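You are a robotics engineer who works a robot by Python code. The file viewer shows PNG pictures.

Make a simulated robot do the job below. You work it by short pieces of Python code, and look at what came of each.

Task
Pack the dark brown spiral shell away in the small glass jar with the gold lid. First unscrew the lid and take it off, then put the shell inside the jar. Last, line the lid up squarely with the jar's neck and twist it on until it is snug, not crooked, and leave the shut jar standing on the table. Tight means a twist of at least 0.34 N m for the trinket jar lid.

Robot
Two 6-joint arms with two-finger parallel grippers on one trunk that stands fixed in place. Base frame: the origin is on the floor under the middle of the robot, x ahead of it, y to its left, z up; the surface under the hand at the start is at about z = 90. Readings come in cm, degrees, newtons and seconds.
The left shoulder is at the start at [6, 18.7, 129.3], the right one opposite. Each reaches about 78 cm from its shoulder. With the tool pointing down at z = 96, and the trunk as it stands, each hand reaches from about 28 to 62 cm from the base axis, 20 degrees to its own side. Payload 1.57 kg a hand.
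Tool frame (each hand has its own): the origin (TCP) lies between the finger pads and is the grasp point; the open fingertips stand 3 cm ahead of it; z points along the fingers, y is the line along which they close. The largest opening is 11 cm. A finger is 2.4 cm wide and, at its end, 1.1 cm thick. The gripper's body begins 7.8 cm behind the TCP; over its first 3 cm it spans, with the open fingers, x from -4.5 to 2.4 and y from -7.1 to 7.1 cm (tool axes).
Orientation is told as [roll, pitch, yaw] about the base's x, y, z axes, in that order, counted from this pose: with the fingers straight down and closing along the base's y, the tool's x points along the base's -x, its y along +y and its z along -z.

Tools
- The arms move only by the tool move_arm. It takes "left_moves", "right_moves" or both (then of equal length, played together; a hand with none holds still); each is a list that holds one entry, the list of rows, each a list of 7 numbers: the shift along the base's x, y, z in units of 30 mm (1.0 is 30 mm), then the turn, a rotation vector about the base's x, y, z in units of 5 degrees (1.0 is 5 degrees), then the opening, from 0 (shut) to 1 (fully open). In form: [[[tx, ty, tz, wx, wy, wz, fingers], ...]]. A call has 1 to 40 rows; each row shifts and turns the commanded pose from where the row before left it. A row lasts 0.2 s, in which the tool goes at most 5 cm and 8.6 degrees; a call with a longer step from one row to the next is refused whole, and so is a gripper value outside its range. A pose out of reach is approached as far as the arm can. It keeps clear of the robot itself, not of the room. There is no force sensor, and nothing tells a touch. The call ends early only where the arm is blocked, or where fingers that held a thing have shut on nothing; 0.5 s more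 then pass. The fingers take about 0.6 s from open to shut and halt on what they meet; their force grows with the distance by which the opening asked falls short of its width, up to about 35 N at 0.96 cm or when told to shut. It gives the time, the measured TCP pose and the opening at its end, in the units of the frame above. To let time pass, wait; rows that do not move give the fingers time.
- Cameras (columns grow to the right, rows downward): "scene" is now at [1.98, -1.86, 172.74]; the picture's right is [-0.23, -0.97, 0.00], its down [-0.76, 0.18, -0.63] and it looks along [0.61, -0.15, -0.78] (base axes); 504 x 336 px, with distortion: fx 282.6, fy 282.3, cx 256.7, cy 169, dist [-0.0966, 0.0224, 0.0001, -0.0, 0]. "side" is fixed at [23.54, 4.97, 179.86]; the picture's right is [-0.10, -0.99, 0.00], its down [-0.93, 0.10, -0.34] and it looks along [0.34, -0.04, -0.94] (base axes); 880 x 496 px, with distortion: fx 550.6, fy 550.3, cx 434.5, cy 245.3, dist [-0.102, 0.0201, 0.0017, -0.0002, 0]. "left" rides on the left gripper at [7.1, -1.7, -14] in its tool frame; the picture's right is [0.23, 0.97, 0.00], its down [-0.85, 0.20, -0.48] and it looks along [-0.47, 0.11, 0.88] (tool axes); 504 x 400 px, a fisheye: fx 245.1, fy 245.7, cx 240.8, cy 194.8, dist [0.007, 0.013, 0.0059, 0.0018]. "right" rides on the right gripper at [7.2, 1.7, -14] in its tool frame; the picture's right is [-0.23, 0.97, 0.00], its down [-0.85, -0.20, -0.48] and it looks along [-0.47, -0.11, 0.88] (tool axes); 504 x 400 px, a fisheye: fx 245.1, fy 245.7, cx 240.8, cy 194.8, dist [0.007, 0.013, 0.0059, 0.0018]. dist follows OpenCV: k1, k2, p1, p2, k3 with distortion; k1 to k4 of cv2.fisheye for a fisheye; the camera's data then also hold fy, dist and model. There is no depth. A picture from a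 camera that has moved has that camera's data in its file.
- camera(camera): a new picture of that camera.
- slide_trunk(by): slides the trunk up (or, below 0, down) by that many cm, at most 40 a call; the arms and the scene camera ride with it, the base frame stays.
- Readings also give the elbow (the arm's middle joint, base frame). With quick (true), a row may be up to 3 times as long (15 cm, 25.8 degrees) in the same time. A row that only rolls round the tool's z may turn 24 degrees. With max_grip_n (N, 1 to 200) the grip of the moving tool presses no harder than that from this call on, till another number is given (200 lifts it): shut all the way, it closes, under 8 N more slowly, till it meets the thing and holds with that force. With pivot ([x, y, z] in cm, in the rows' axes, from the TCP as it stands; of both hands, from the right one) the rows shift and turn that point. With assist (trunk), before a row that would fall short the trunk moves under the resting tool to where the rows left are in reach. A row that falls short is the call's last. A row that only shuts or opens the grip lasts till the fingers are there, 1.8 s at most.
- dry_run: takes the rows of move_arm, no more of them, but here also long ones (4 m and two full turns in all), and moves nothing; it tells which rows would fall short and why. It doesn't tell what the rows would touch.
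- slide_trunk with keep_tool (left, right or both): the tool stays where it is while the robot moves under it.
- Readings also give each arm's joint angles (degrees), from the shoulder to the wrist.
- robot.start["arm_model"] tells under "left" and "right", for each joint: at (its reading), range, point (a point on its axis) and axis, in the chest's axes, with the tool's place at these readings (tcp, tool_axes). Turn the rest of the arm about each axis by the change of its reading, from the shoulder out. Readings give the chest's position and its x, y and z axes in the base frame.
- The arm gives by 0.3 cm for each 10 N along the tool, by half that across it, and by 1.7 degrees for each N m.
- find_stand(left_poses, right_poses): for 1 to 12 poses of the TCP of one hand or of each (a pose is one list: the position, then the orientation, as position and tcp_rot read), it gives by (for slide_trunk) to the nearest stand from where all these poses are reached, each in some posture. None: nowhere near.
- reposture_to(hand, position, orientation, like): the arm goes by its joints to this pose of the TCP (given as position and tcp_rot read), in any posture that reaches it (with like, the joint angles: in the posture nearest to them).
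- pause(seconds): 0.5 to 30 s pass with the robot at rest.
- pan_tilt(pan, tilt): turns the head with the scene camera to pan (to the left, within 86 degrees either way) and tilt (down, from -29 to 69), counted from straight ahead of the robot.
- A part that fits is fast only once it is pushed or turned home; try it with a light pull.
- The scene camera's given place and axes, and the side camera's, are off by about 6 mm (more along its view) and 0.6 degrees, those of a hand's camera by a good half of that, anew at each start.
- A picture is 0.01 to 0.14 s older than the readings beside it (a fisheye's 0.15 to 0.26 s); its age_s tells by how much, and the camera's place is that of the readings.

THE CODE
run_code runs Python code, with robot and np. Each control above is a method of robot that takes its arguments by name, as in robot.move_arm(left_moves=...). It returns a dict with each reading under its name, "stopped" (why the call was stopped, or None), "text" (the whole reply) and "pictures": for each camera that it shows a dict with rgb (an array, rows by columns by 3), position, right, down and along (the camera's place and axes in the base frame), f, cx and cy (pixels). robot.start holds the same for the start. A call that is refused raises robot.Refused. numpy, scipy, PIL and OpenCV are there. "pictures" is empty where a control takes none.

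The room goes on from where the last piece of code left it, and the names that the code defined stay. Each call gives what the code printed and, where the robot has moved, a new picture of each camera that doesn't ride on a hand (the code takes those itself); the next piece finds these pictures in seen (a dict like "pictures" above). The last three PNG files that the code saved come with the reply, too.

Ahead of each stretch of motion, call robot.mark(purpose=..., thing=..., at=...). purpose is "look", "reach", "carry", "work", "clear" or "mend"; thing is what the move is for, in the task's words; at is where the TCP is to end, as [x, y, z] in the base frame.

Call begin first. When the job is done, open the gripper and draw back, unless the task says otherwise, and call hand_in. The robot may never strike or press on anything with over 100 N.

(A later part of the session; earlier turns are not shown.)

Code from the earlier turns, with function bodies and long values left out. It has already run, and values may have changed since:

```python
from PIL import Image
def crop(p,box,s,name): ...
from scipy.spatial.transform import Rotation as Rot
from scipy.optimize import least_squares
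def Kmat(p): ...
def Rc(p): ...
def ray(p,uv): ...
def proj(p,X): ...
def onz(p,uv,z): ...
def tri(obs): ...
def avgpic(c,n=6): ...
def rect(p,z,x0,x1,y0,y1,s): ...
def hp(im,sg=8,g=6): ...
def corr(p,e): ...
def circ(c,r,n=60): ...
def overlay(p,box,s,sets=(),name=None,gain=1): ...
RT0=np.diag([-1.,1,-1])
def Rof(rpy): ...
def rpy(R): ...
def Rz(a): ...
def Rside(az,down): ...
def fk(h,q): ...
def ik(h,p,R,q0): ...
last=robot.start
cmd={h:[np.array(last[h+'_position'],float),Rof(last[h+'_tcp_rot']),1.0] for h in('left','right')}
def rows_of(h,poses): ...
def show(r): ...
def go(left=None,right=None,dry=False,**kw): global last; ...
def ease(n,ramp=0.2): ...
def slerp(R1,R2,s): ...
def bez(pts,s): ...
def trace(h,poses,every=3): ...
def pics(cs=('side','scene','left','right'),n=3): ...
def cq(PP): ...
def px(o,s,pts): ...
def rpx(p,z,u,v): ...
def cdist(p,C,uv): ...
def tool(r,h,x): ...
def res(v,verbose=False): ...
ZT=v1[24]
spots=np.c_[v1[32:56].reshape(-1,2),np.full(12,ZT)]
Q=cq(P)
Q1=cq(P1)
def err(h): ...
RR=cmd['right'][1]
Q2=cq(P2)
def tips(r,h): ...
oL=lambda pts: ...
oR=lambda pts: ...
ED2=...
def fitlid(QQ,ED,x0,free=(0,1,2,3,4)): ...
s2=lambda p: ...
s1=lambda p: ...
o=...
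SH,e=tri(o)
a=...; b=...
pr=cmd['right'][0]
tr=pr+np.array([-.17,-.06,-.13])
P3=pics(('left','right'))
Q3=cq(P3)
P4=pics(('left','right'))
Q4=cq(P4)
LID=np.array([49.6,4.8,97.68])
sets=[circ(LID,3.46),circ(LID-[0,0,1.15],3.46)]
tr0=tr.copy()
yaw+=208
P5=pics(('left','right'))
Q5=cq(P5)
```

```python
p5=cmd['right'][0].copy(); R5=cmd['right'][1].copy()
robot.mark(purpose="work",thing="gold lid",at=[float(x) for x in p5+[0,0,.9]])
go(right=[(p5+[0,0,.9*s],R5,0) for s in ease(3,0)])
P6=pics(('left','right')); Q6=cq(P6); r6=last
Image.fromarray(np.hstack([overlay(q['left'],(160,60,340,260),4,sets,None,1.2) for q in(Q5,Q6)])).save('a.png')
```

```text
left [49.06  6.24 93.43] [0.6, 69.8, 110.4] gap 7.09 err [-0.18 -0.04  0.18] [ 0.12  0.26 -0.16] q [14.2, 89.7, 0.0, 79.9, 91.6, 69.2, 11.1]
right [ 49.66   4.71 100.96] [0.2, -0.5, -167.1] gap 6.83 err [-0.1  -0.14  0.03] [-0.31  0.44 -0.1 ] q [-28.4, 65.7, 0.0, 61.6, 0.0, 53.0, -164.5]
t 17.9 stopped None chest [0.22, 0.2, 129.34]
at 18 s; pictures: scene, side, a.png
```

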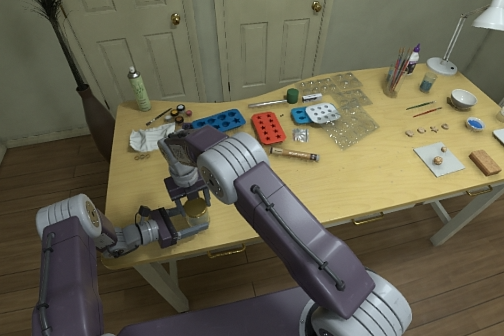

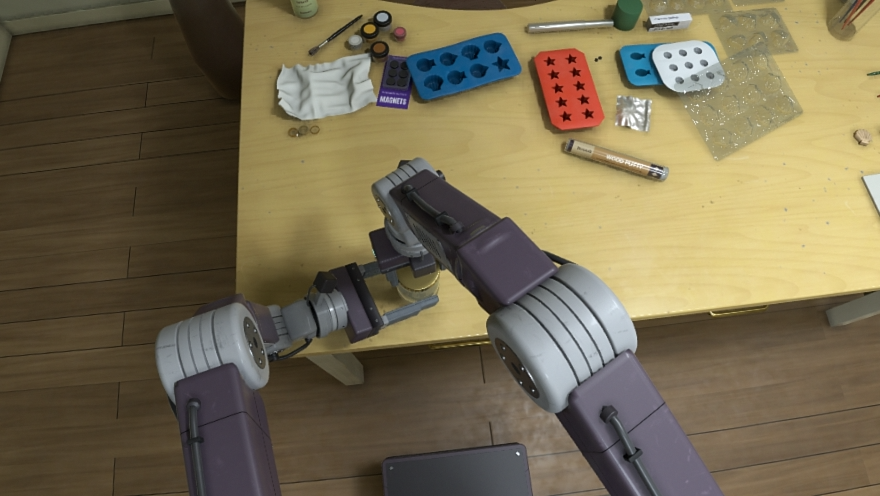

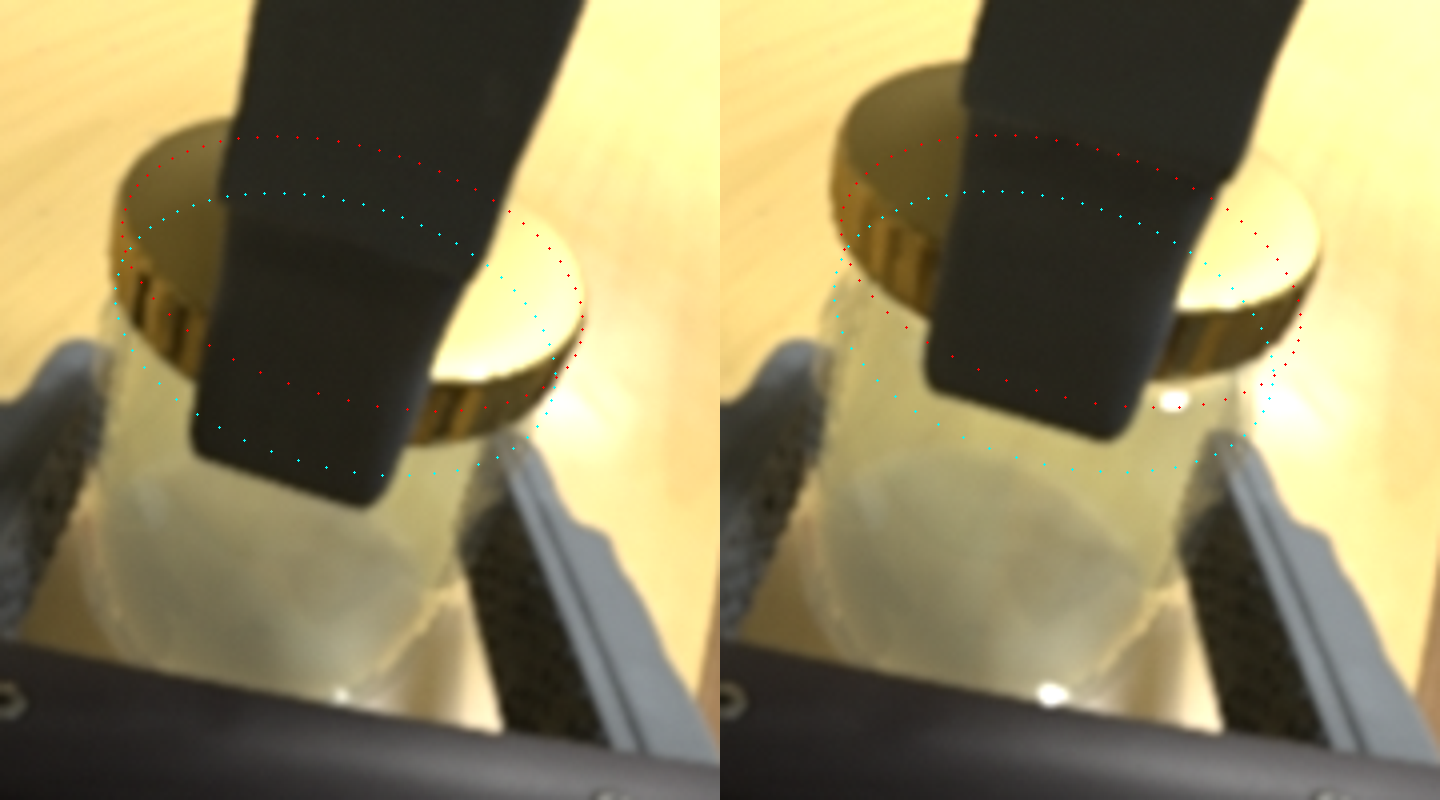

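```python
def arc(pts,ss):
    t=np.linspace(0,1,400); C=np.array([bez(pts,x) for x in t]); l=np.r_[0,np.cumsum(np.linalg.norm(np.diff(C,axis=0),axis=1))]
    return [bez(pts,np.interp(s*l[-1],l,t)) for s in ss]
def sm(s,a,b): t=np.clip((s-a)/(b-a),0,1); return t*t*(3-2*t)
p6=cmd['right'][0].copy(); PL=np.array([51,-8.5,93.2]); RP=Rz(174)@RT0
ss=ease(14,.35); pp=arc([p6,p6+[0,0,4],[51,-8.5,106],[51,-8.5,101],PL+[0,0,.35]],ss)
Rr=[(p,slerp(R5,RP,sm(s,0.05,.85)),0) for p,s in zip(pp,ss)]+[(PL+[0,0,.12],RP,0),(PL,RP,0)]
print(np.array(pp))
for p in pp: assert p[2]>101.2 or np.linalg.norm(p[:2]-LID[:2])>8.5
robot.mark(purpose="carry",thing="gold lid",at=[float(x) for x in PL])
go(right=Rr)
P7=pics(n=6); Q7=cq(P7); r7=last
overlay(Q7['left'],(150,30,350,250),5,[],'a.png',1.1); overlay(Q7['right'],(0,0,504,400),2.4,[spots],'b.png')
a=overlay(Q7['side'],(380,240,455,315),9,[]); b=overlay(Q7['scene'],(175,190,220,235),15,[]); Image.fromarray(np.hstack([a,b])).save('c.png')
```

```text
[[ 49.76   4.83 101.18]
 [ 49.79   4.56 101.86]
 [ 49.87   3.67 102.71]
 [ 50.02   2.12 103.45]
 [ 50.22  -0.05 103.89]
 [ 50.44  -2.46 103.85]
 [ 50.65  -4.78 103.2 ]
 [ 50.83  -6.71 101.78]
 [ 50.94  -7.89  99.68]
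 [ 50.99  -8.36  97.51]
 [ 51.    -8.48  95.78]
 [ 51.    -8.5   94.54]
 [ 51.    -8.5   93.8 ]
 [ 51.    -8.5   93.55]]
Traceback (most recent call last):
  File "code16", line 10, in <module>
    for p in pp: assert p[2]>101.2 or np.linalg.norm(p[:2]-LID[:2])>8.5
                        ^^^^^^^^^^^^^^^^^^^^^^^^^^^^^^^^^^^^^^^^^^^^^^^
AssertionError
at 18 s; pictures: none, as the robot has not moved
```

```python
robot.mark(purpose="carry",thing="gold lid",at=[float(x) for x in PL])
go(right=Rr)
P7=pics(n=6); Q7=cq(P7); r7=last
overlay(Q7['left'],(150,30,350,250),5,[],'a.png',1.1); overlay(Q7['right'],(0,0,504,400),2.4,[spots],'b.png')
a=overlay(Q7['side'],(380,240,455,315),9,[]); b=overlay(Q7['scene'],(175,190,220,235),15,[]); Image.fromarray(np.hstack([a,b])).save('c.png')
```

```text
left [49.16  6.2  93.38] [0.5, 69.8, 110.1] gap 7.09 err [-0.08 -0.08  0.13] [ 0.13  0.23 -0.37] q [14.2, 89.7, 0.0, 79.9, 91.5, 69.2, 11.1]
right [50.77 -8.46 93.22] [-0.1, -0.3, 174.0] gap 6.83 err [-0.23  0.04  0.02] [ 0.13  0.29 -0.  ] q [-12.8, 70.3, 0.0, 72.7, 0.2, 37.1, -161.5]
t 22.0 stopped None chest [0.26, 0.18, 129.25]
at 22 s; pictures: scene, side, a.png, b.png, c.png
```

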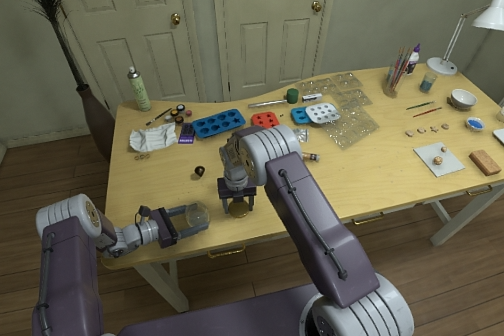

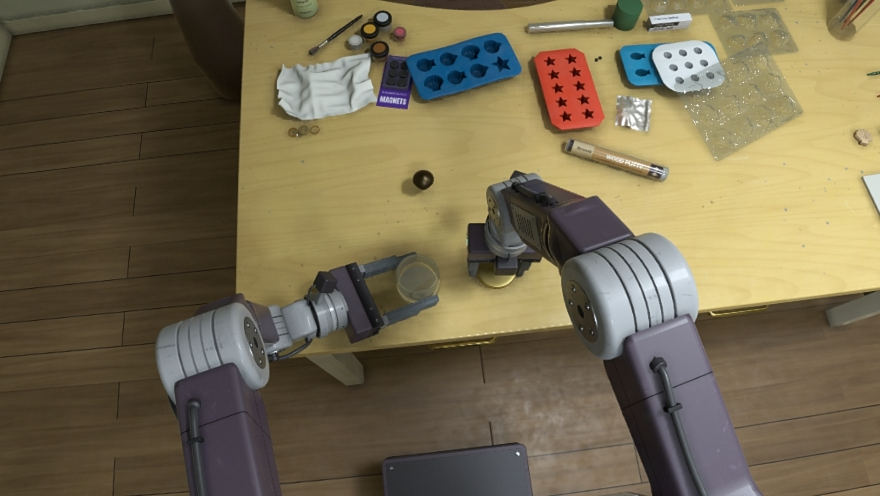

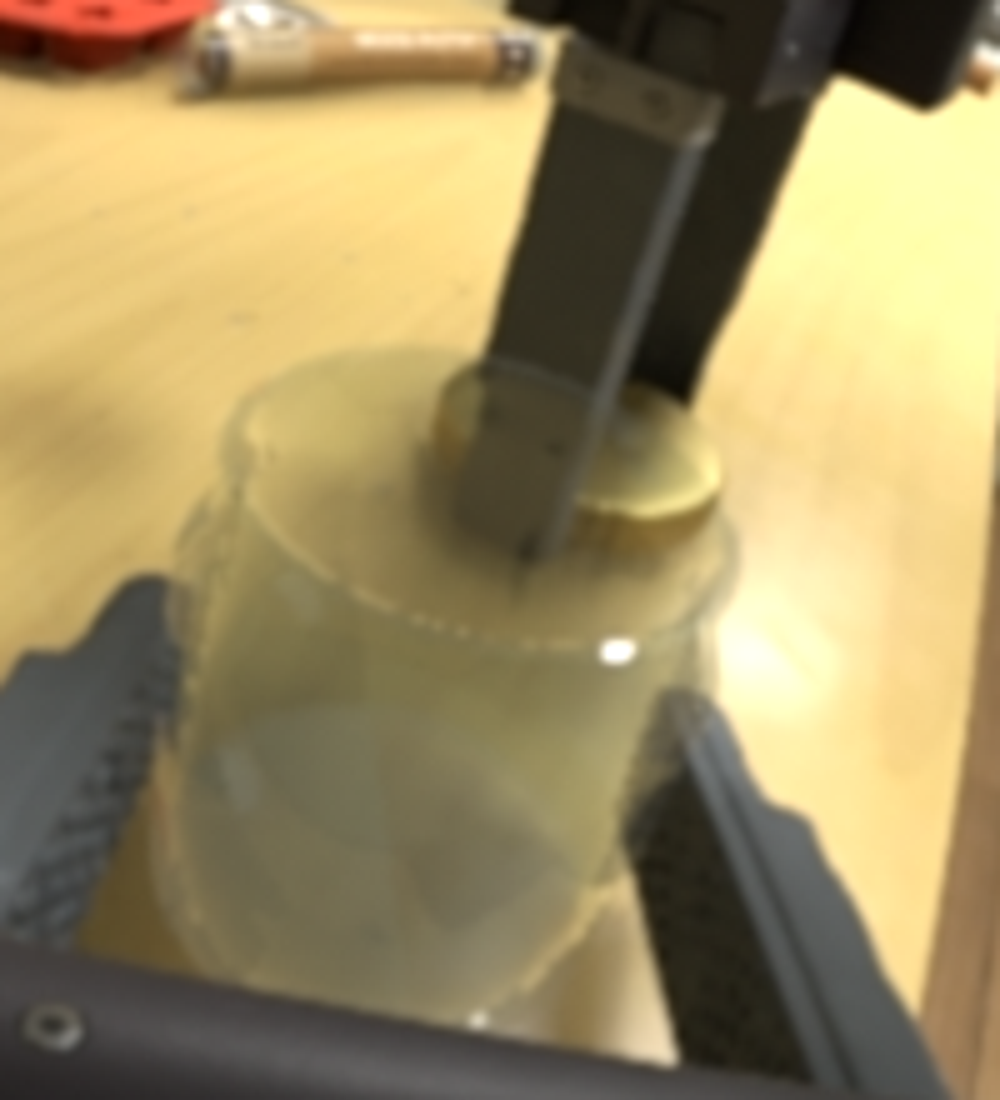

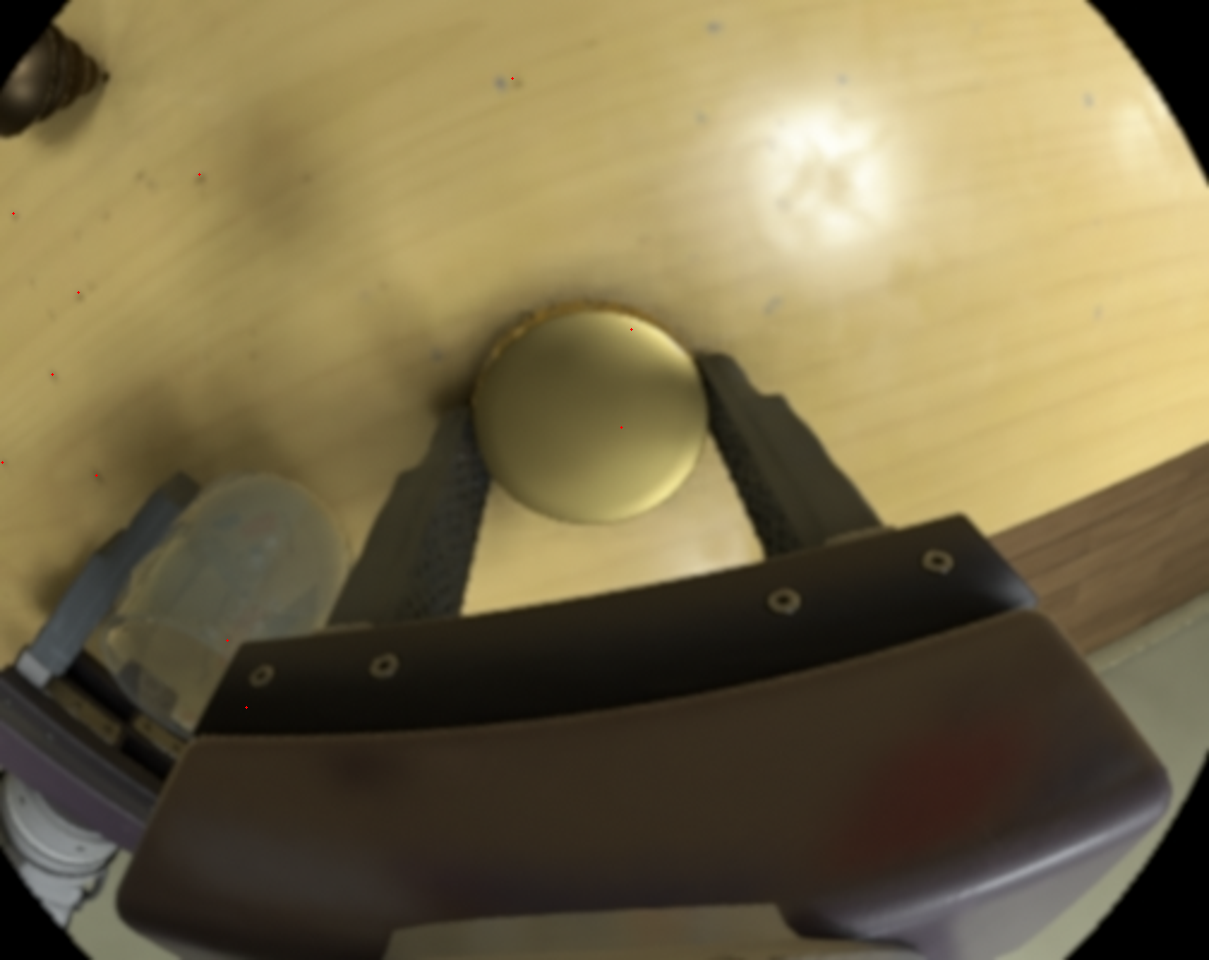

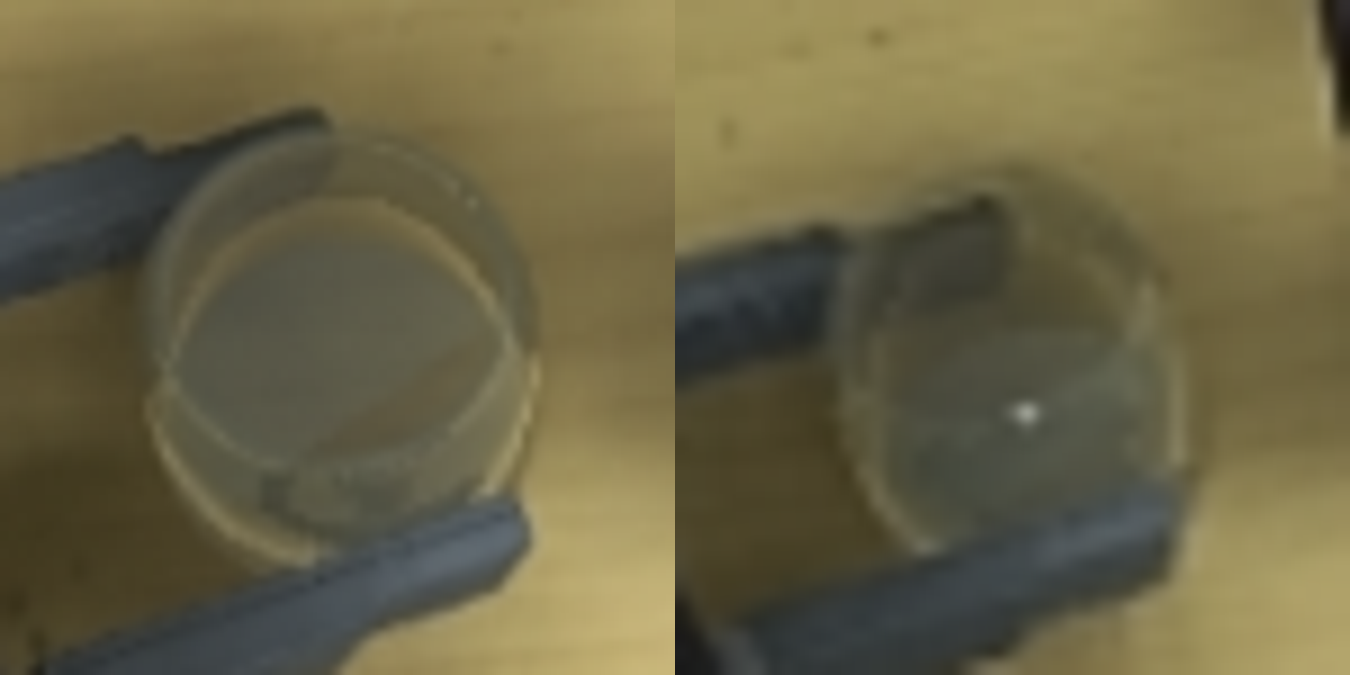

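```python
oL=lambda pts:px((150,30),5,pts)
outer=[('left',0,oL([(222,440),(255,385),(320,353),(400,343),(480,350),(600,385),(725,510),(738,555)]))]
inner=[('left',0,oL([(246,430),(245,490),(290,550),(380,605),(460,632),(560,645),(660,635)]))]
for z in(97.3,97.5): print(fitlid(Q7,outer,[49.6,4.8,z,3.1,0],(0,1,3)),fitlid(Q7,inner,[49.6,4.8,z,3.1,0],(0,1,3)))
oS=lambda pts:px((380,240),9,pts)
print(fitlid(Q7,[('side',0,oS([(165,310),(190,220),(260,158),(350,140),(455,185),(505,270),(505,360),(470,425),(260,465),(190,405)]))],[49.6,4.8,97.5,3.1,0],(0,1,3)))
print('tip from right cam',onz(Q7['right'],(107/2.4-.5,76/2.4-.5),ZT),' spot',onz(Q7['right'],(200/2.4-.5,179/2.4-.5),ZT),spots[9])
im=rect(Q7['left'],97.5,45,54,0,9.5,70); im2=rect(Q7['side'],97.5,45,54,0,9.5,70)
Image.fromarray(np.hstack([hp(im,25,5),hp(im2,25,4)])).save('a.png')
```

```text
(array([49.72,  4.52, 97.3 ,  3.19,  0.  ]), np.float64(0.47797962124312565)) (array([49.63,  4.67, 97.3 ,  2.99,  0.  ]), np.float64(0.36960450009300905))
(array([49.64,  4.84, 97.5 ,  3.11,  0.  ]), np.float64(0.47797962124312626)) (array([49.55,  4.98, 97.5 ,  2.91,  0.  ]), np.float64(0.3696045000930415))
(array([49.32,  4.82, 97.5 ,  3.06,  0.  ]), np.float64(0.2556106833052223))
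tip from right cam [67.31  2.17 90.09]  spot [62.33  0.29 90.09] [62.48  0.25 90.09]
at 22 s; pictures: a.png
```

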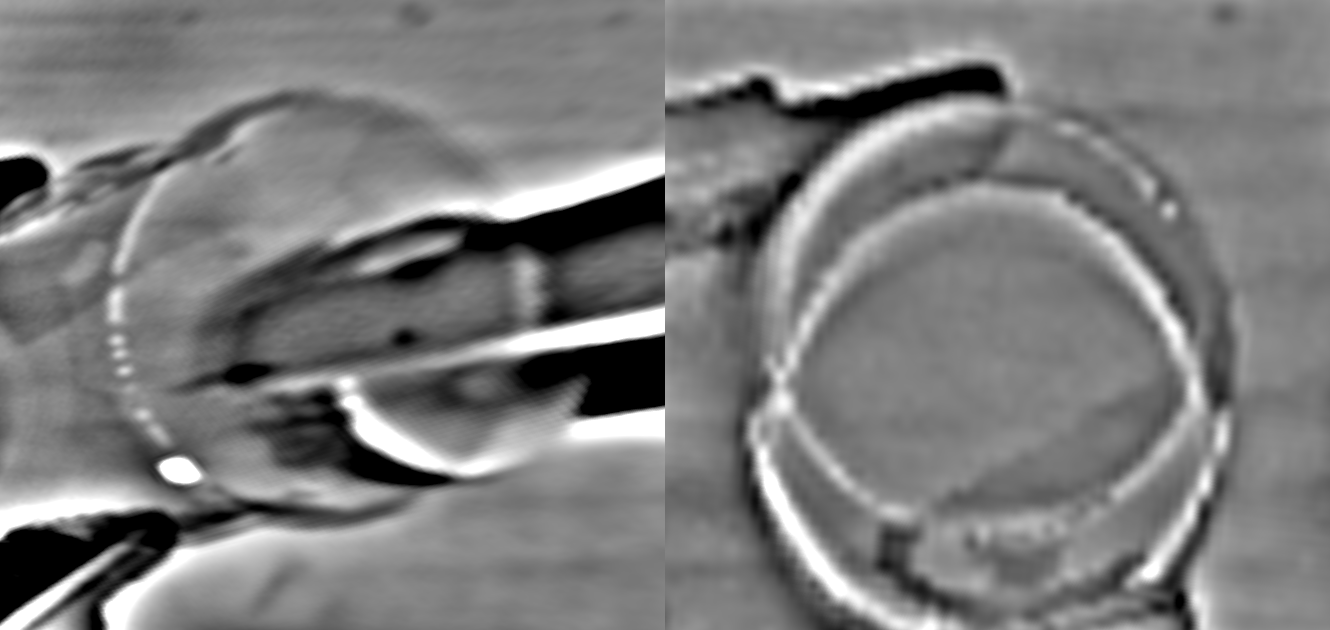

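```python
SH=np.array([67.38,2.25,94.05])
for dn in(65,60,55,50):
    Rg=Rside(19,dn)@Rz(14); pg=SH-Rg[:,2]*2.3
    print(dn,ik('right',pg,Rg,last['right_joint angles']),Rg[:,1])
for az in(4,7):
  for dn in(60,55,52):
    Rg=Rside(az,dn); pg=SH-Rg[:,2]*2.3
    print(az,dn,ik('right',pg,Rg,last['right_joint angles']),ik('right',pg-SH+[49.6,4.8,98.4],Rg,last['right_joint angles']))
```

```text
65 (array([ -18.82,   95.34,    0.  ,   14.25,    0.11,   44.57, -166.25]), np.float64(0.4307281257108928)) [ 0.11 -0.99 -0.1 ]
60 (array([ -18.81,   85.48,    0.  ,   38.24,    0.22,   26.3 , -166.37]), np.float64(1.0571197672154302e-08)) [ 0.12 -0.99 -0.12]
55 (array([ -18.8 ,   81.33,    0.  ,   51.11,    0.54,   12.57, -166.7 ]), np.float64(2.2284446473808093e-10)) [ 0.13 -0.98 -0.14]
50 (array([ -18.8 ,   79.59,    0.  ,   59.43,    7.94,    1.  , -174.1 ]), np.float64(7.569579225863912e-12)) [ 0.14 -0.98 -0.16]
4 60 (array([ -22.6 ,   88.31,    0.  ,   31.87,  -17.34,   32.34, -148.98]), np.float64(1.5396414896323734e-12)) (array([ -36.7 ,   54.05,    0.  ,  103.54,   77.73,  -16.04, -228.19]), np.float64(7.216834385468349e-09))
4 55 (array([ -23.31,   83.27,    0.  ,   46.54,  -33.83,   19.91, -131.77]), np.float64(2.412327548193446e-11)) (array([ -38.37,   54.74,    0.  ,  107.45,   58.28,  -22.36, -206.99]), np.float64(1.4508981841043842e-09))
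4 52 (array([ -23.74,   81.87,    0.  ,   52.12,  -51.64,   15.37, -113.61]), np.float64(6.842593263851153e-09)) (array([ -39.4 ,   55.51,    0.  ,  109.41,   51.91,  -26.93, -199.44]), np.float64(4.034074094165255e-09))
7 60 (array([ -21.87,   87.18,    0.  ,   34.4 ,  -14.81,   30.1 , -154.18]), np.float64(1.1394369904082517e-13)) (array([ -35.79,   53.7 ,    0.  ,  104.59,   70.19,  -14.82, -224.13]), np.float64(5.3375597497909035e-09))
7 55 (array([ -22.44,   82.54,    0.  ,   48.26,  -30.5 ,   17.5 , -137.94]), np.float64(1.2580782734085373e-12)) (array([ -37.29,   54.38,    0.  ,  108.66,   50.94,  -21.86, -203.27]), np.float64(1.0787584396188682e-12))
7 52 (array([ -22.79,   81.2 ,    0.  ,   53.73,  -50.2 ,   12.58, -117.93]), np.float64(2.2390303926931297e-14)) (array([ -38.22,   55.15,    0.  ,  110.71,   45.09,  -26.77, -196.33]), np.float64(1.6763341892574232e-14))
at 22 s; pictures: none, as the robot has not moved
```

```python
RG=Rside(5,58); pg=SH-RG[:,2]*2.3+[.2,0,0]; pre=pg-RG[:,2]*3.5
ss=ease(14,.35); pp=arc([PL,PL+[0,0,8],pre-RG[:,2]*7,pre],ss)
Rr=[(PL,RP,.66),(PL,RP,.77)]+[(p,slerp(RP,RG,sm(s,.08,.95)),.77-.22*sm(s,.25,.9)) for p,s in zip(pp,ss)]
trace('right',Rr,2); d=go(right=Rr,dry=True)
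```

```text
0 [51.  -8.5 93.2] [ -13.   71.    0.   71.   -0.   38. -161.] 0.0
2 [51.  -8.5 93.5] [ -13.   71.    0.   72.   -0.   38. -161.] 0.0
4 [51.3 -8.2 95.4] [ -13.   68.    0.   72.   -0.   40. -161.] 0.0
6 [52.9 -6.6 98.7] [ -15.   63.    0.   74.   -2.   39. -159.] 0.0
8 [ 56.1  -3.7 101.2] [ -19.   60.    0.   77.   -9.   29. -153.] 0.0
10 [ 59.8  -0.5 101.9] [ -22.   62.    0.   75.  -25.   19. -139.] 0.0
12 [ 63.    1.5 100.6] [ -23.   69.    0.   65.  -32.   18. -133.] 0.0
14 [64.4  2.  99.2] [ -23.   74.    0.   57.  -28.   20. -138.] 0.0
15 [64.5  2.  99. ] [ -23.   75.    0.   56.  -28.   21. -138.] 0.0
right_moves 16 max step 2.4865634211354632 6.3128478369851315
every row is in reach
at 22 s; pictures: scene, side
```

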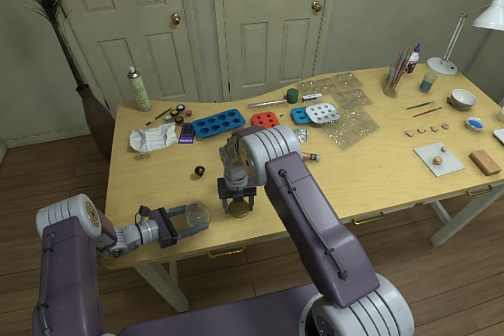

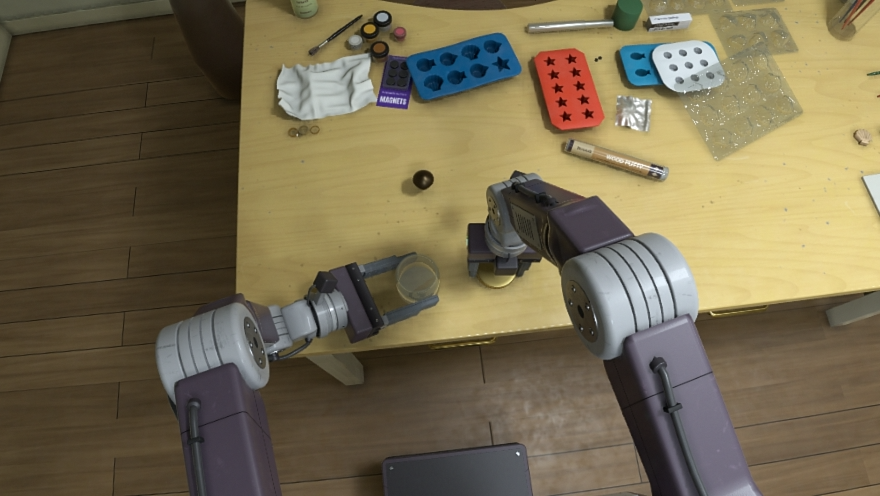

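```python
robot.mark(purpose="clear",thing="gold lid",at=[float(x) for x in PL])
go(right=[(PL,RP,.77)])
P8=pics(('right',)); r8=last
robot.mark(purpose="reach",thing="dark brown spiral shell",at=[float(x) for x in pg])
go(right=Rr[2:])
P9=pics(n=4); Q9=cq(P9); r9=last
overlay(Q9['right'],(130,70,350,240),5,[circ(SH,1.8),tips(r9,'right')],'a.png',1.4)
overlay(Q9['left'],(0,0,340,260),3.5,[circ(SH,1.8),tips(r9,'right'),circ([49.6,4.8,97.45],3.12)],'b.png',1.1)
Image.fromarray(np.hstack([overlay(q['right'],(150,100,340,250),3.5,[],None,1.1) for q in(P7,P8)])).save('c.png')
```

```text
left [49.16  6.19 93.38] [0.5, 69.8, 110.1] gap 7.09 err [-0.08 -0.09  0.13] [ 0.13  0.23 -0.37] q [14.2, 89.7, 0.0, 79.9, 91.6, 69.2, 11.1]
right [50.77 -8.46 93.24] [0.0, -0.4, 174.0] gap 8.39 err [-0.23  0.04  0.04] [0.04 0.4  0.  ] q [-12.8, 70.3, 0.0, 72.6, 0.2, 37.2, -161.4]
t 22.8 stopped None chest [0.26, 0.18, 129.25]
left [49.16  6.22 93.38] [0.6, 69.9, 110.1] gap 7.09 err [-0.08 -0.06  0.13] [ 0.02  0.23 -0.46] q [14.2, 89.7, 0.0, 79.9, 91.6, 69.2, 11.1]
right [64.3   2.08 99.1 ] [0.2, 31.5, -175.1] gap 6.12 err [-0.22  0.1   0.13] [-0.21  0.48 -0.21] q [-23.4, 74.2, 0.0, 56.9, -28.1, 20.8, -137.6]
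t 25.9 stopped None chest [0.28, 0.21, 129.25]
at 26 s; pictures: scene, side, a.png, b.png, c.png
```

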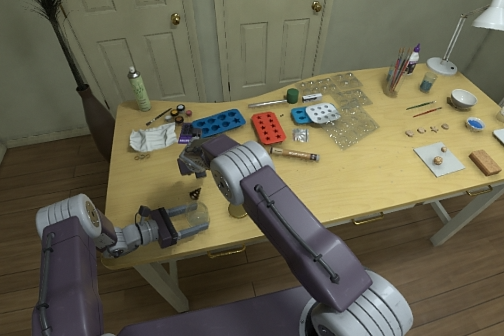

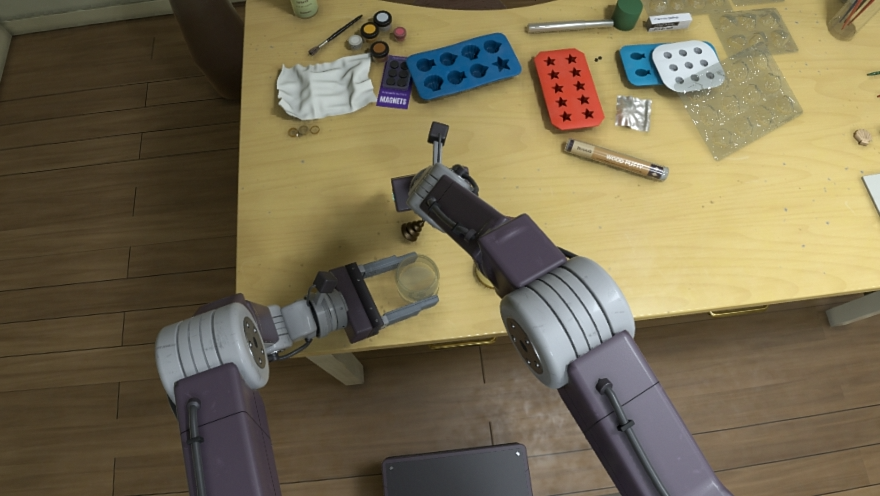

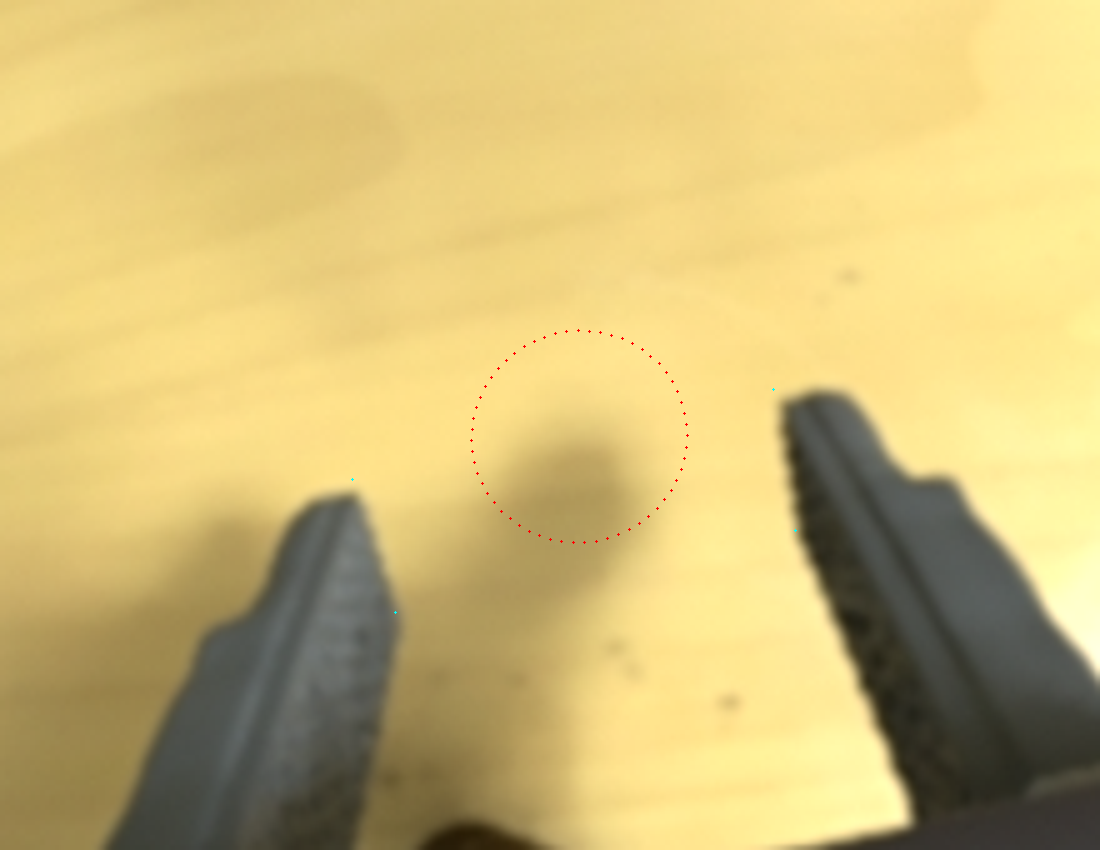

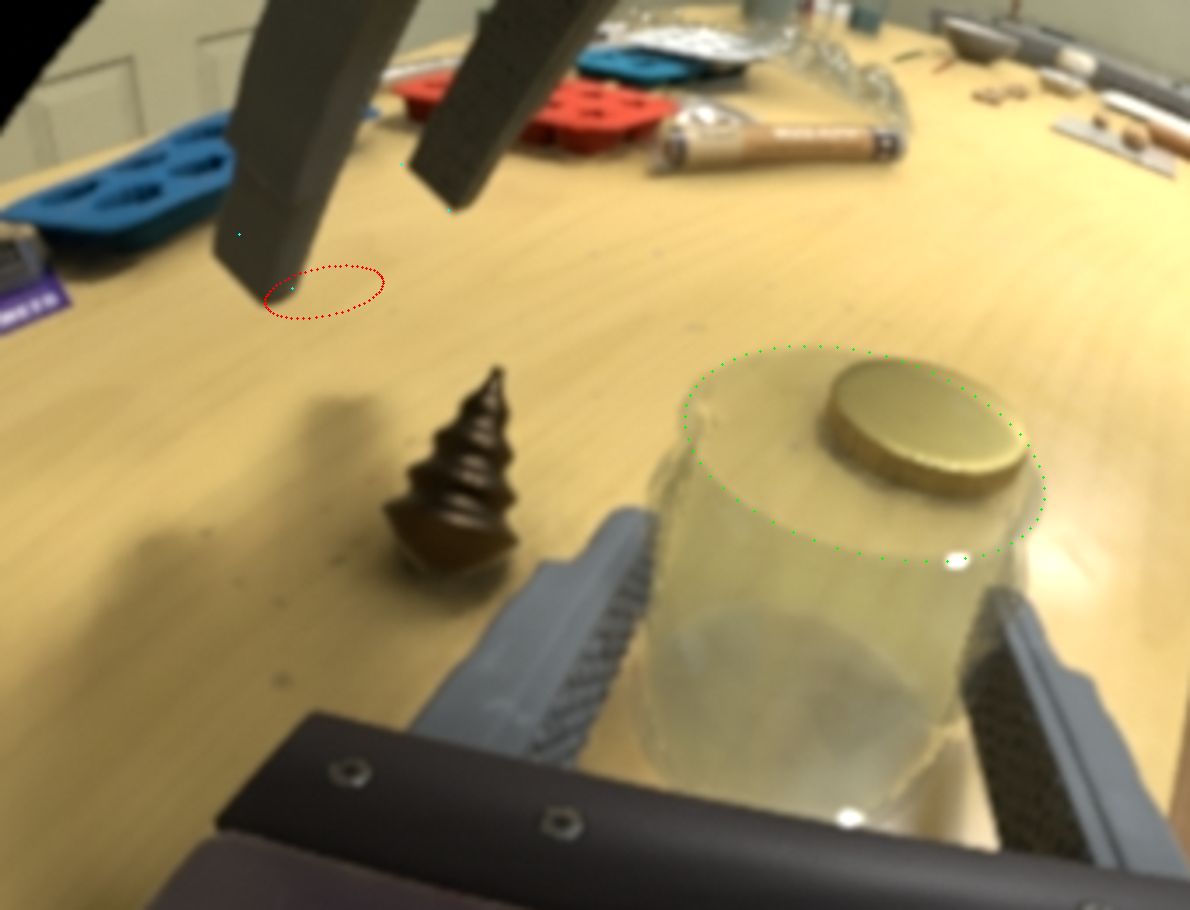

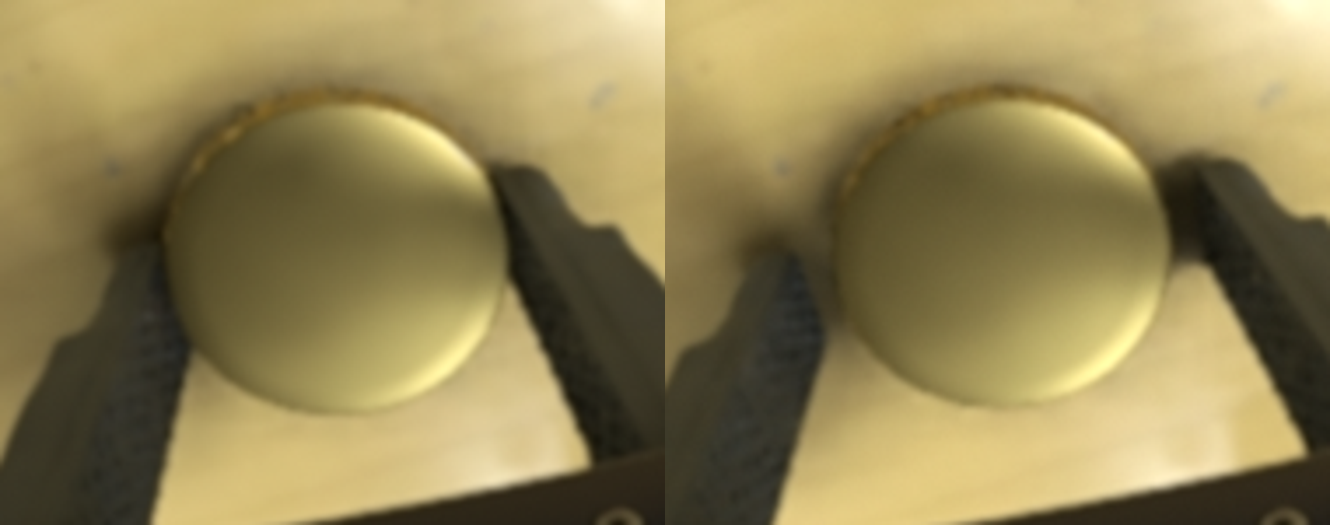

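```python
import time
A=[]
for i in range(4):
    r=robot.camera(camera='left'); A.append(r['pictures']['left']); print(r.get('time')); time.sleep(.7)
Image.fromarray(np.hstack([overlay(q,(70,80,190,200),3,[],None,1.2) for q in A])).save('a.png')
P10=pics(n=4); Q10=cq(P10)
a=overlay(Q10['side'],(385,205,440,260),12,[],None,1.5); b=overlay(Q10['scene'],(180,178,213,211),20,[],None,1.5); Image.fromarray(np.hstack([a,b])).save('b.png')
overlay(Q10['left'],(85,90,175,185),10,[],'c.png',1.7);
```

```text
None
None
None
None
at 26 s; pictures: a.png, b.png, c.png
```

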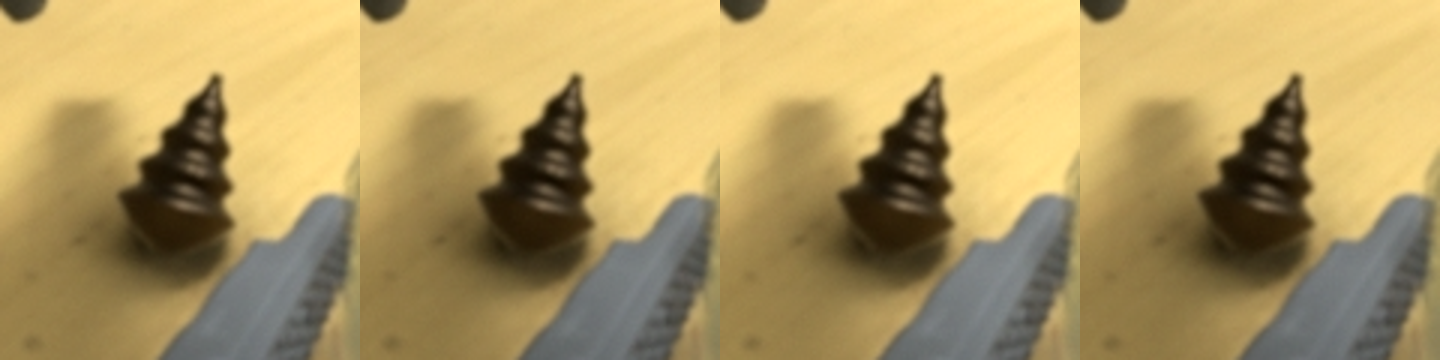

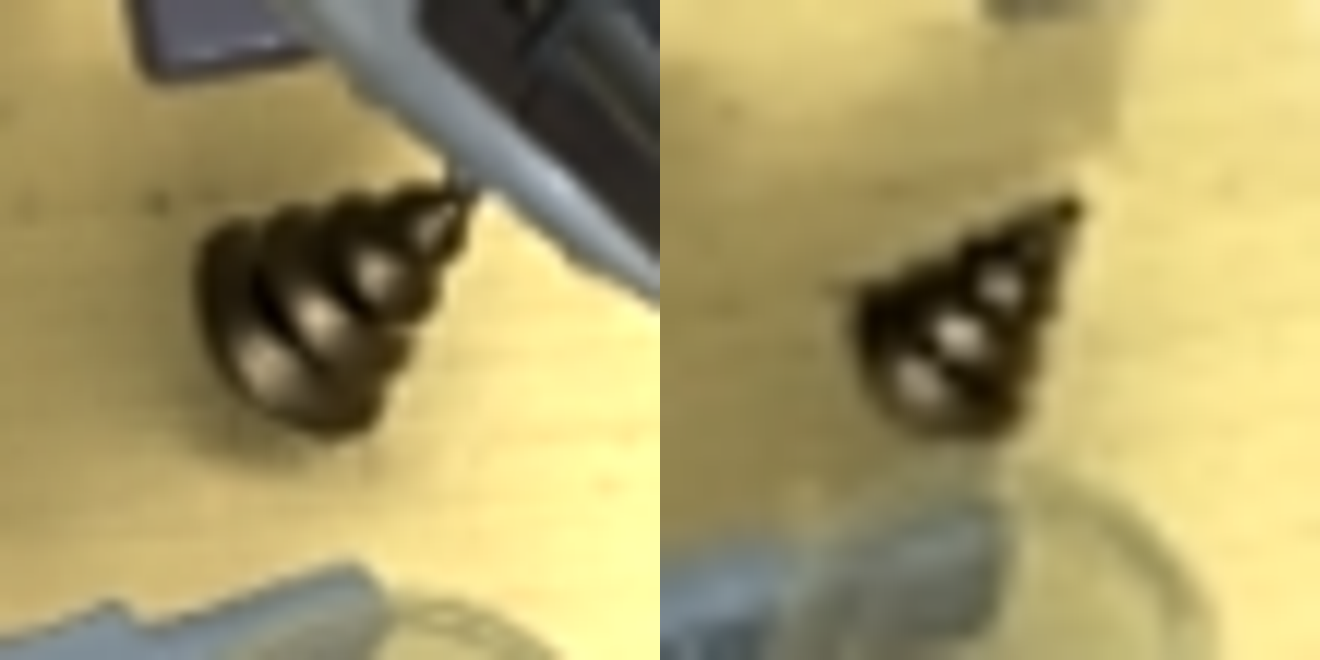

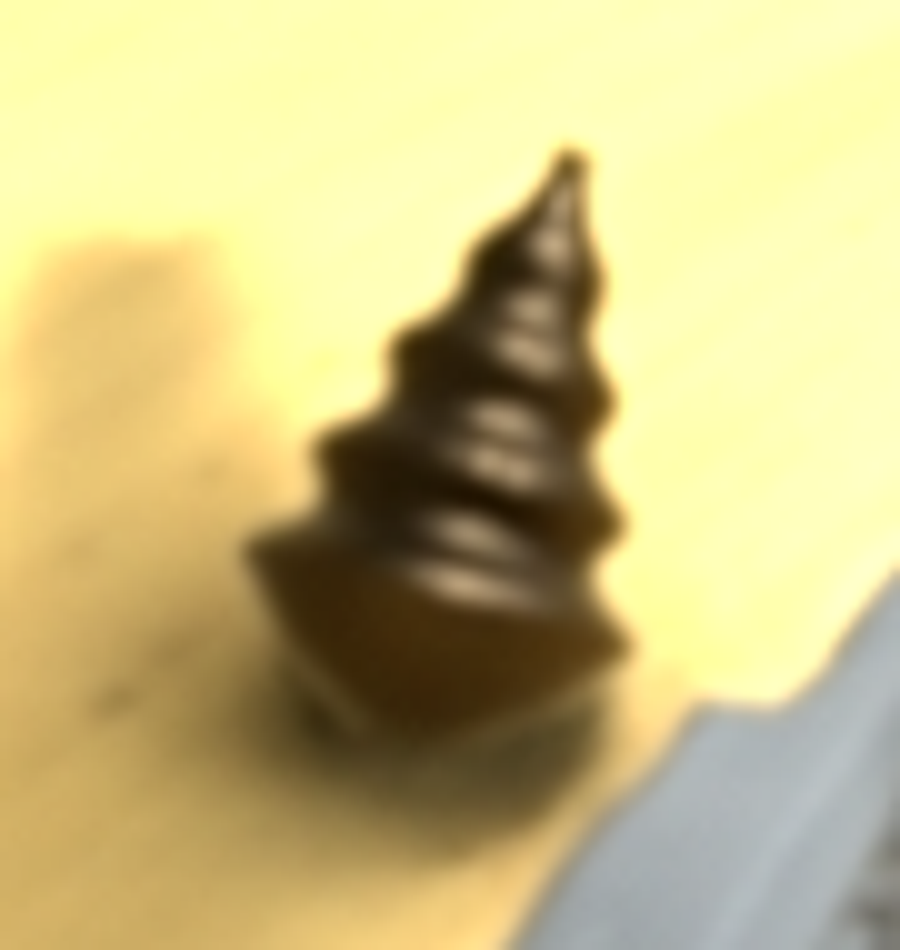

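```python
oL=lambda p:px((85,90),10,p); oS=lambda p:px((385,205),12,p); oC=lambda p:px((180,178),20,np.array(p)-[660,0])
tip,e1=tri([(Q10['left'],oL((572,152))),(Q10['side'],oS((478,178))),(Q10['scene'],oC((1076,203)))])
ring,e2=tri([(Q10['left'],oL((438,598))),(Q10['side'],oS((292,330))),(Q10['scene'],oC((938,360)))])
print(tip,e1,ring,e2,np.linalg.norm(tip-ring)); AX=(tip-ring)/np.linalg.norm(tip-ring)
print('axis',AX,'az',np.degrees(np.arctan2(AX[1],AX[0])),'el',np.degrees(np.arcsin(AX[2])))
ts=np.linspace(-2,4.5,300); C=ring+ts[:,None]*AX; uv=proj(Q10['left'],C); WH=[]
for a,b in[((240,545),(636,650)),((310,445),(628,525)),((388,345),(620,405)),((468,255),(606,288))]:
    k=np.argmin(np.linalg.norm(uv-(oL(a)+oL(b))/2,axis=1)); w=np.linalg.norm(ray(Q10['left'],oL(a))-ray(Q10['left'],oL(b)))*np.linalg.norm(C[k]-Q10['left']['position'])
    print(round(ts[k],2),C[k],'width',round(w,2)); WH.append((ts[k],w/2))
print('spot check',onz(Q10['side'],oS((158,205)),ZT),onz(Q10['left'],oL((112,700)),ZT),spots[10])
print(tips(last,'left'))
```

```text
[59.83  2.65 93.93] [array([0.2, 0.4]), array([0.1, 0.3]), array([-0.1, -0.3])] [58.99  5.5  91.2 ] [array([0.4, 0.1]), array([-0.1, -0.1]), array([-0., -0.])] 4.03515364852954
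axis [ 0.21 -0.71  0.68] az -73.62117538517434 el 42.57550178470043
0.0 [58.99  5.5  91.2 ] width 3.61
1.0 [59.2   4.79 91.88] width 2.9
2.0 [59.41  4.08 92.56] width 2.13
2.96 [59.61  3.41 93.2 ] width 1.27
spot check [61.59  7.27 90.09] [61.63  7.36 90.09] [61.65  7.22 90.09]
[[53.3   5.13 91.3 ]
 [46.62  2.76 91.33]
 [53.56  4.42 93.39]
 [46.88  2.05 93.41]]
at 26 s; pictures: none, as the robot has not moved
```

```python
Image.fromarray(np.hstack([overlay(q['right'],(0,0,120,110),5,[],None,1.2) for q in(P7,P8)])).save('a.png')
ring=np.array([59.03,5.45,91.3]); 
h0=np.cross(AX,[0,0,1]); h0/=np.linalg.norm(h0); h0=-h0 if h0[0]<0 else h0
u0=np.cross(AX,h0); u0=-u0 if u0[2]<0 else u0
def grasp(phi,beta,t=1.5,off=0):
    f,b=np.radians([phi,beta]); y=np.cos(f)*h0+np.sin(f)*u0; m=np.cos(f)*u0-np.sin(f)*h0
    z=-(np.cos(b)*AX+np.sin(b)*m); R=np.c_[np.cross(y,z),y,z]
    return ring+AX*t-z*2.97+R[:,0]*off,R
def fingerpts(p,R,gap):
    pts=[[sx*1.15,sy*(gap/2+th),zz] for sx in(-1,0,1) for sy in(-1,1) for zz,ths in[(3,(0,1.1)),(1.5,(0,1.2)),(-.3,(0,1.55)),(-3,(0,1.6)),(-7,(0,1.6))] for th in ths]
    pts+=[[x,y,z] for x in(-4.5,-1,2.4) for y in np.linspace(-7.1,7.1,7) for z in(-7.8,-11,-14)]+[[x,y,z] for x in(6,9.5) for y in(0,3.5) for z in(-13,-16.5)]
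    return p+np.array(pts)@R.T
def jarclear(X):
    dr=np.linalg.norm(X[:,:2]-[49.6,4.8],axis=1)-3.55; dz=X[:,2]-97.5
    return np.where((dr>0)&(dz>0),np.hypot(dr,dz),np.maximum(dr,dz)).min()
for phi in(30,45,60,75,90,105,120):
    for beta in(20,25,30,35,40):
        p,R=grasp(phi,beta); w=p-R[:,2]*24.3; d=np.linalg.norm(w-[6.05,-18.6,129.3])
        if d>53.6: continue
        X=fingerpts(p,R,3.6)
        out=[]
        for fl in(0,180):
            R2=R@Rz(fl); q,e=ik('right',p,R2,[-10,80,0,40,50,50,-160-fl*0]); q[6]=(q[6]+180)%360-180
            out.append((np.round(q),round(np.degrees(Rot.from_matrix(R2@RG.T).magnitude()))))
        print(phi,beta,'d',round(d,1),'az',round(np.degrees(np.arctan2(R[1,2],R[0,2]))),'dn',round(np.degrees(np.arcsin(-R[2,2]))),'minz',round(X[:,2].min()-ZT,2),'jar',round(jarclear(X),1),round(jarclear(fingerpts(p,R@Rz(180),3.6)),1),out[0],out[1][0][6],out[1][1])
```

```text
30 30 d 52.3 az 70 dn 65 minz 0.88 jar 3.1 3.1 (array([-14., 111.,   0., -15.,  22.,  71.,  59.]), 121) -138.0 68
30 35 d 51.2 az 59 dn 67 minz 0.97 jar 2.8 2.8 (array([-16., 114.,   0., -23.,  16.,  72.,  64.]), 121) -134.0 66
30 40 d 50.3 az 47 dn 68 minz 1.06 jar 2.3 2.3 (array([-19., 117.,   0., -29.,  11.,  73.,  69.]), 120) -127.0 64
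45 25 d 51.8 az 74 dn 56 minz 0.47 jar 3.8 3.8 (array([-10.,  84.,   0.,  48.,  47.,  43.,  12.]), 133) -168.0 61
45 30 d 50.1 az 65 dn 58 minz 0.56 jar 3.6 3.3 (array([ -12.,   79.,    0.,   59.,  232.,  -33., -173.]), 132) -173.0 58
45 35 d 48.6 az 55 dn 59 minz 0.64 jar 3.3 2.5 (array([ -14.,   75.,    0.,   66.,  238.,  -24., -178.]), 131) -178.0 56
45 40 d 47.3 az 46 dn 59 minz 0.64 jar 2.8 1.7 (array([-17.,  73.,   0.,  73.,  67.,  16.,  -6.]), 130) 174.0 55
60 20 d 52.8 az 79 dn 50 minz 0.22 jar 4.5 4.5 (array([-7., 90.,  0., 39., 52., 51., -7.]), 145) 173.0 56
60 25 d 50.8 az 71 dn 50 minz 0.29 jar 4.5 4.3 (array([ -8.,  83.,   0.,  55.,  62.,  41., -17.]), 144) 163.0 53
60 30 d 48.9 az 64 dn 50 minz 0.33 jar 4.3 3.4 (array([ -9.,  79.,   0.,  65.,  73.,  33., -29.]), 143) 151.0 51
60 35 d 47.1 az 56 dn 50 minz 0.25 jar 3.8 2.5 (array([-11.,  76.,   0.,  73.,  90.,  27., -45.]), 141) 135.0 50
60 40 d 45.6 az 48 dn 49 minz 0.17 jar 3.2 1.7 (array([-13.,  74.,   0.,  80., 111.,  24., -64.]), 140) 116.0 49
75 20 d 52.8 az 79 dn 45 minz 0.08 jar 4.8 4.8 (array([ -5.,  91.,   0.,  40.,  60.,  53., -28.]), 157) 152.0 52
75 25 d 50.7 az 72 dn 44 minz 0.01 jar 4.4 4.3 (array([ -5.,  85.,   0.,  55.,  71.,  44., -42.]), 155) 138.0 50
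75 30 d 48.8 az 65 dn 43 minz -0.06 jar 3.8 3.5 (array([ -6.,  82.,   0.,  66.,  85.,  39., -56.]), 154) 124.0 48
75 35 d 47.0 az 59 dn 42 minz -0.13 jar 3.3 2.6 (array([ -8.,  79.,   0.,  74., 102.,  36., -72.]), 152) 108.0 47
75 40 d 45.4 az 52 dn 40 minz -0.19 jar 2.8 1.8 (array([ -9.,  78.,   0.,  80., 118.,  37., -87.]), 151) 93.0 46
90 20 d 53.5 az 80 dn 39 minz -0.2 jar 4.0 4.0 (array([ -3.,  97.,   0.,  32.,  62.,  58., -43.]), 169) 136.0 51
90 25 d 51.6 az 74 dn 38 minz -0.26 jar 3.7 3.7 (array([ -3.,  90.,   0.,  49.,  75.,  51., -59.]), 167) 121.0 50
90 30 d 49.8 az 68 dn 36 minz -0.32 jar 3.2 3.2 (array([ -3.,  87.,   0.,  60.,  87.,  47., -72.]), 165) 107.0 49
90 35 d 48.3 az 63 dn 34 minz -0.38 jar 2.7 2.7 (array([ -4.,  85.,   0.,  68., 101.,  47., -86.]), 163) 94.0 48
90 40 d 46.9 az 58 dn 31 minz -0.43 jar 2.3 2.0 (array([ -5.,  85.,   0.,  74., 113.,  48., -98.]), 161) 82.0 49
105 25 d 53.3 az 78 dn 32 minz -0.39 jar 3.3 3.3 (array([ -1., 118.,   0.,  -6.,  63.,  68., -46.]), 179) 112.0 54
105 30 d 51.9 az 73 dn 29 minz -0.44 jar 3.0 3.0 (array([ -0., 126.,   0., -18.,  65.,  66., -42.]), 177) 99.0 54
105 35 d 50.7 az 68 dn 26 minz -0.48 jar 2.8 2.8 (array([ -1., 132.,   0., -27.,  68.,  64., -42.]), 175) 88.0 54
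105 40 d 49.7 az 64 dn 23 minz -0.52 jar 2.4 2.1 (array([  -1.,   93.,    0.,   61.,  104.,   57., -102.]), 172) 78.0 55
120 40 d 53.5 az 71 dn 16 minz -1.0 jar 2.5 2.5 (array([  2., 124.,   0.,  -3.,  84.,  67., -76.]), 177) 84.0 64
at 26 s; pictures: a.png
```

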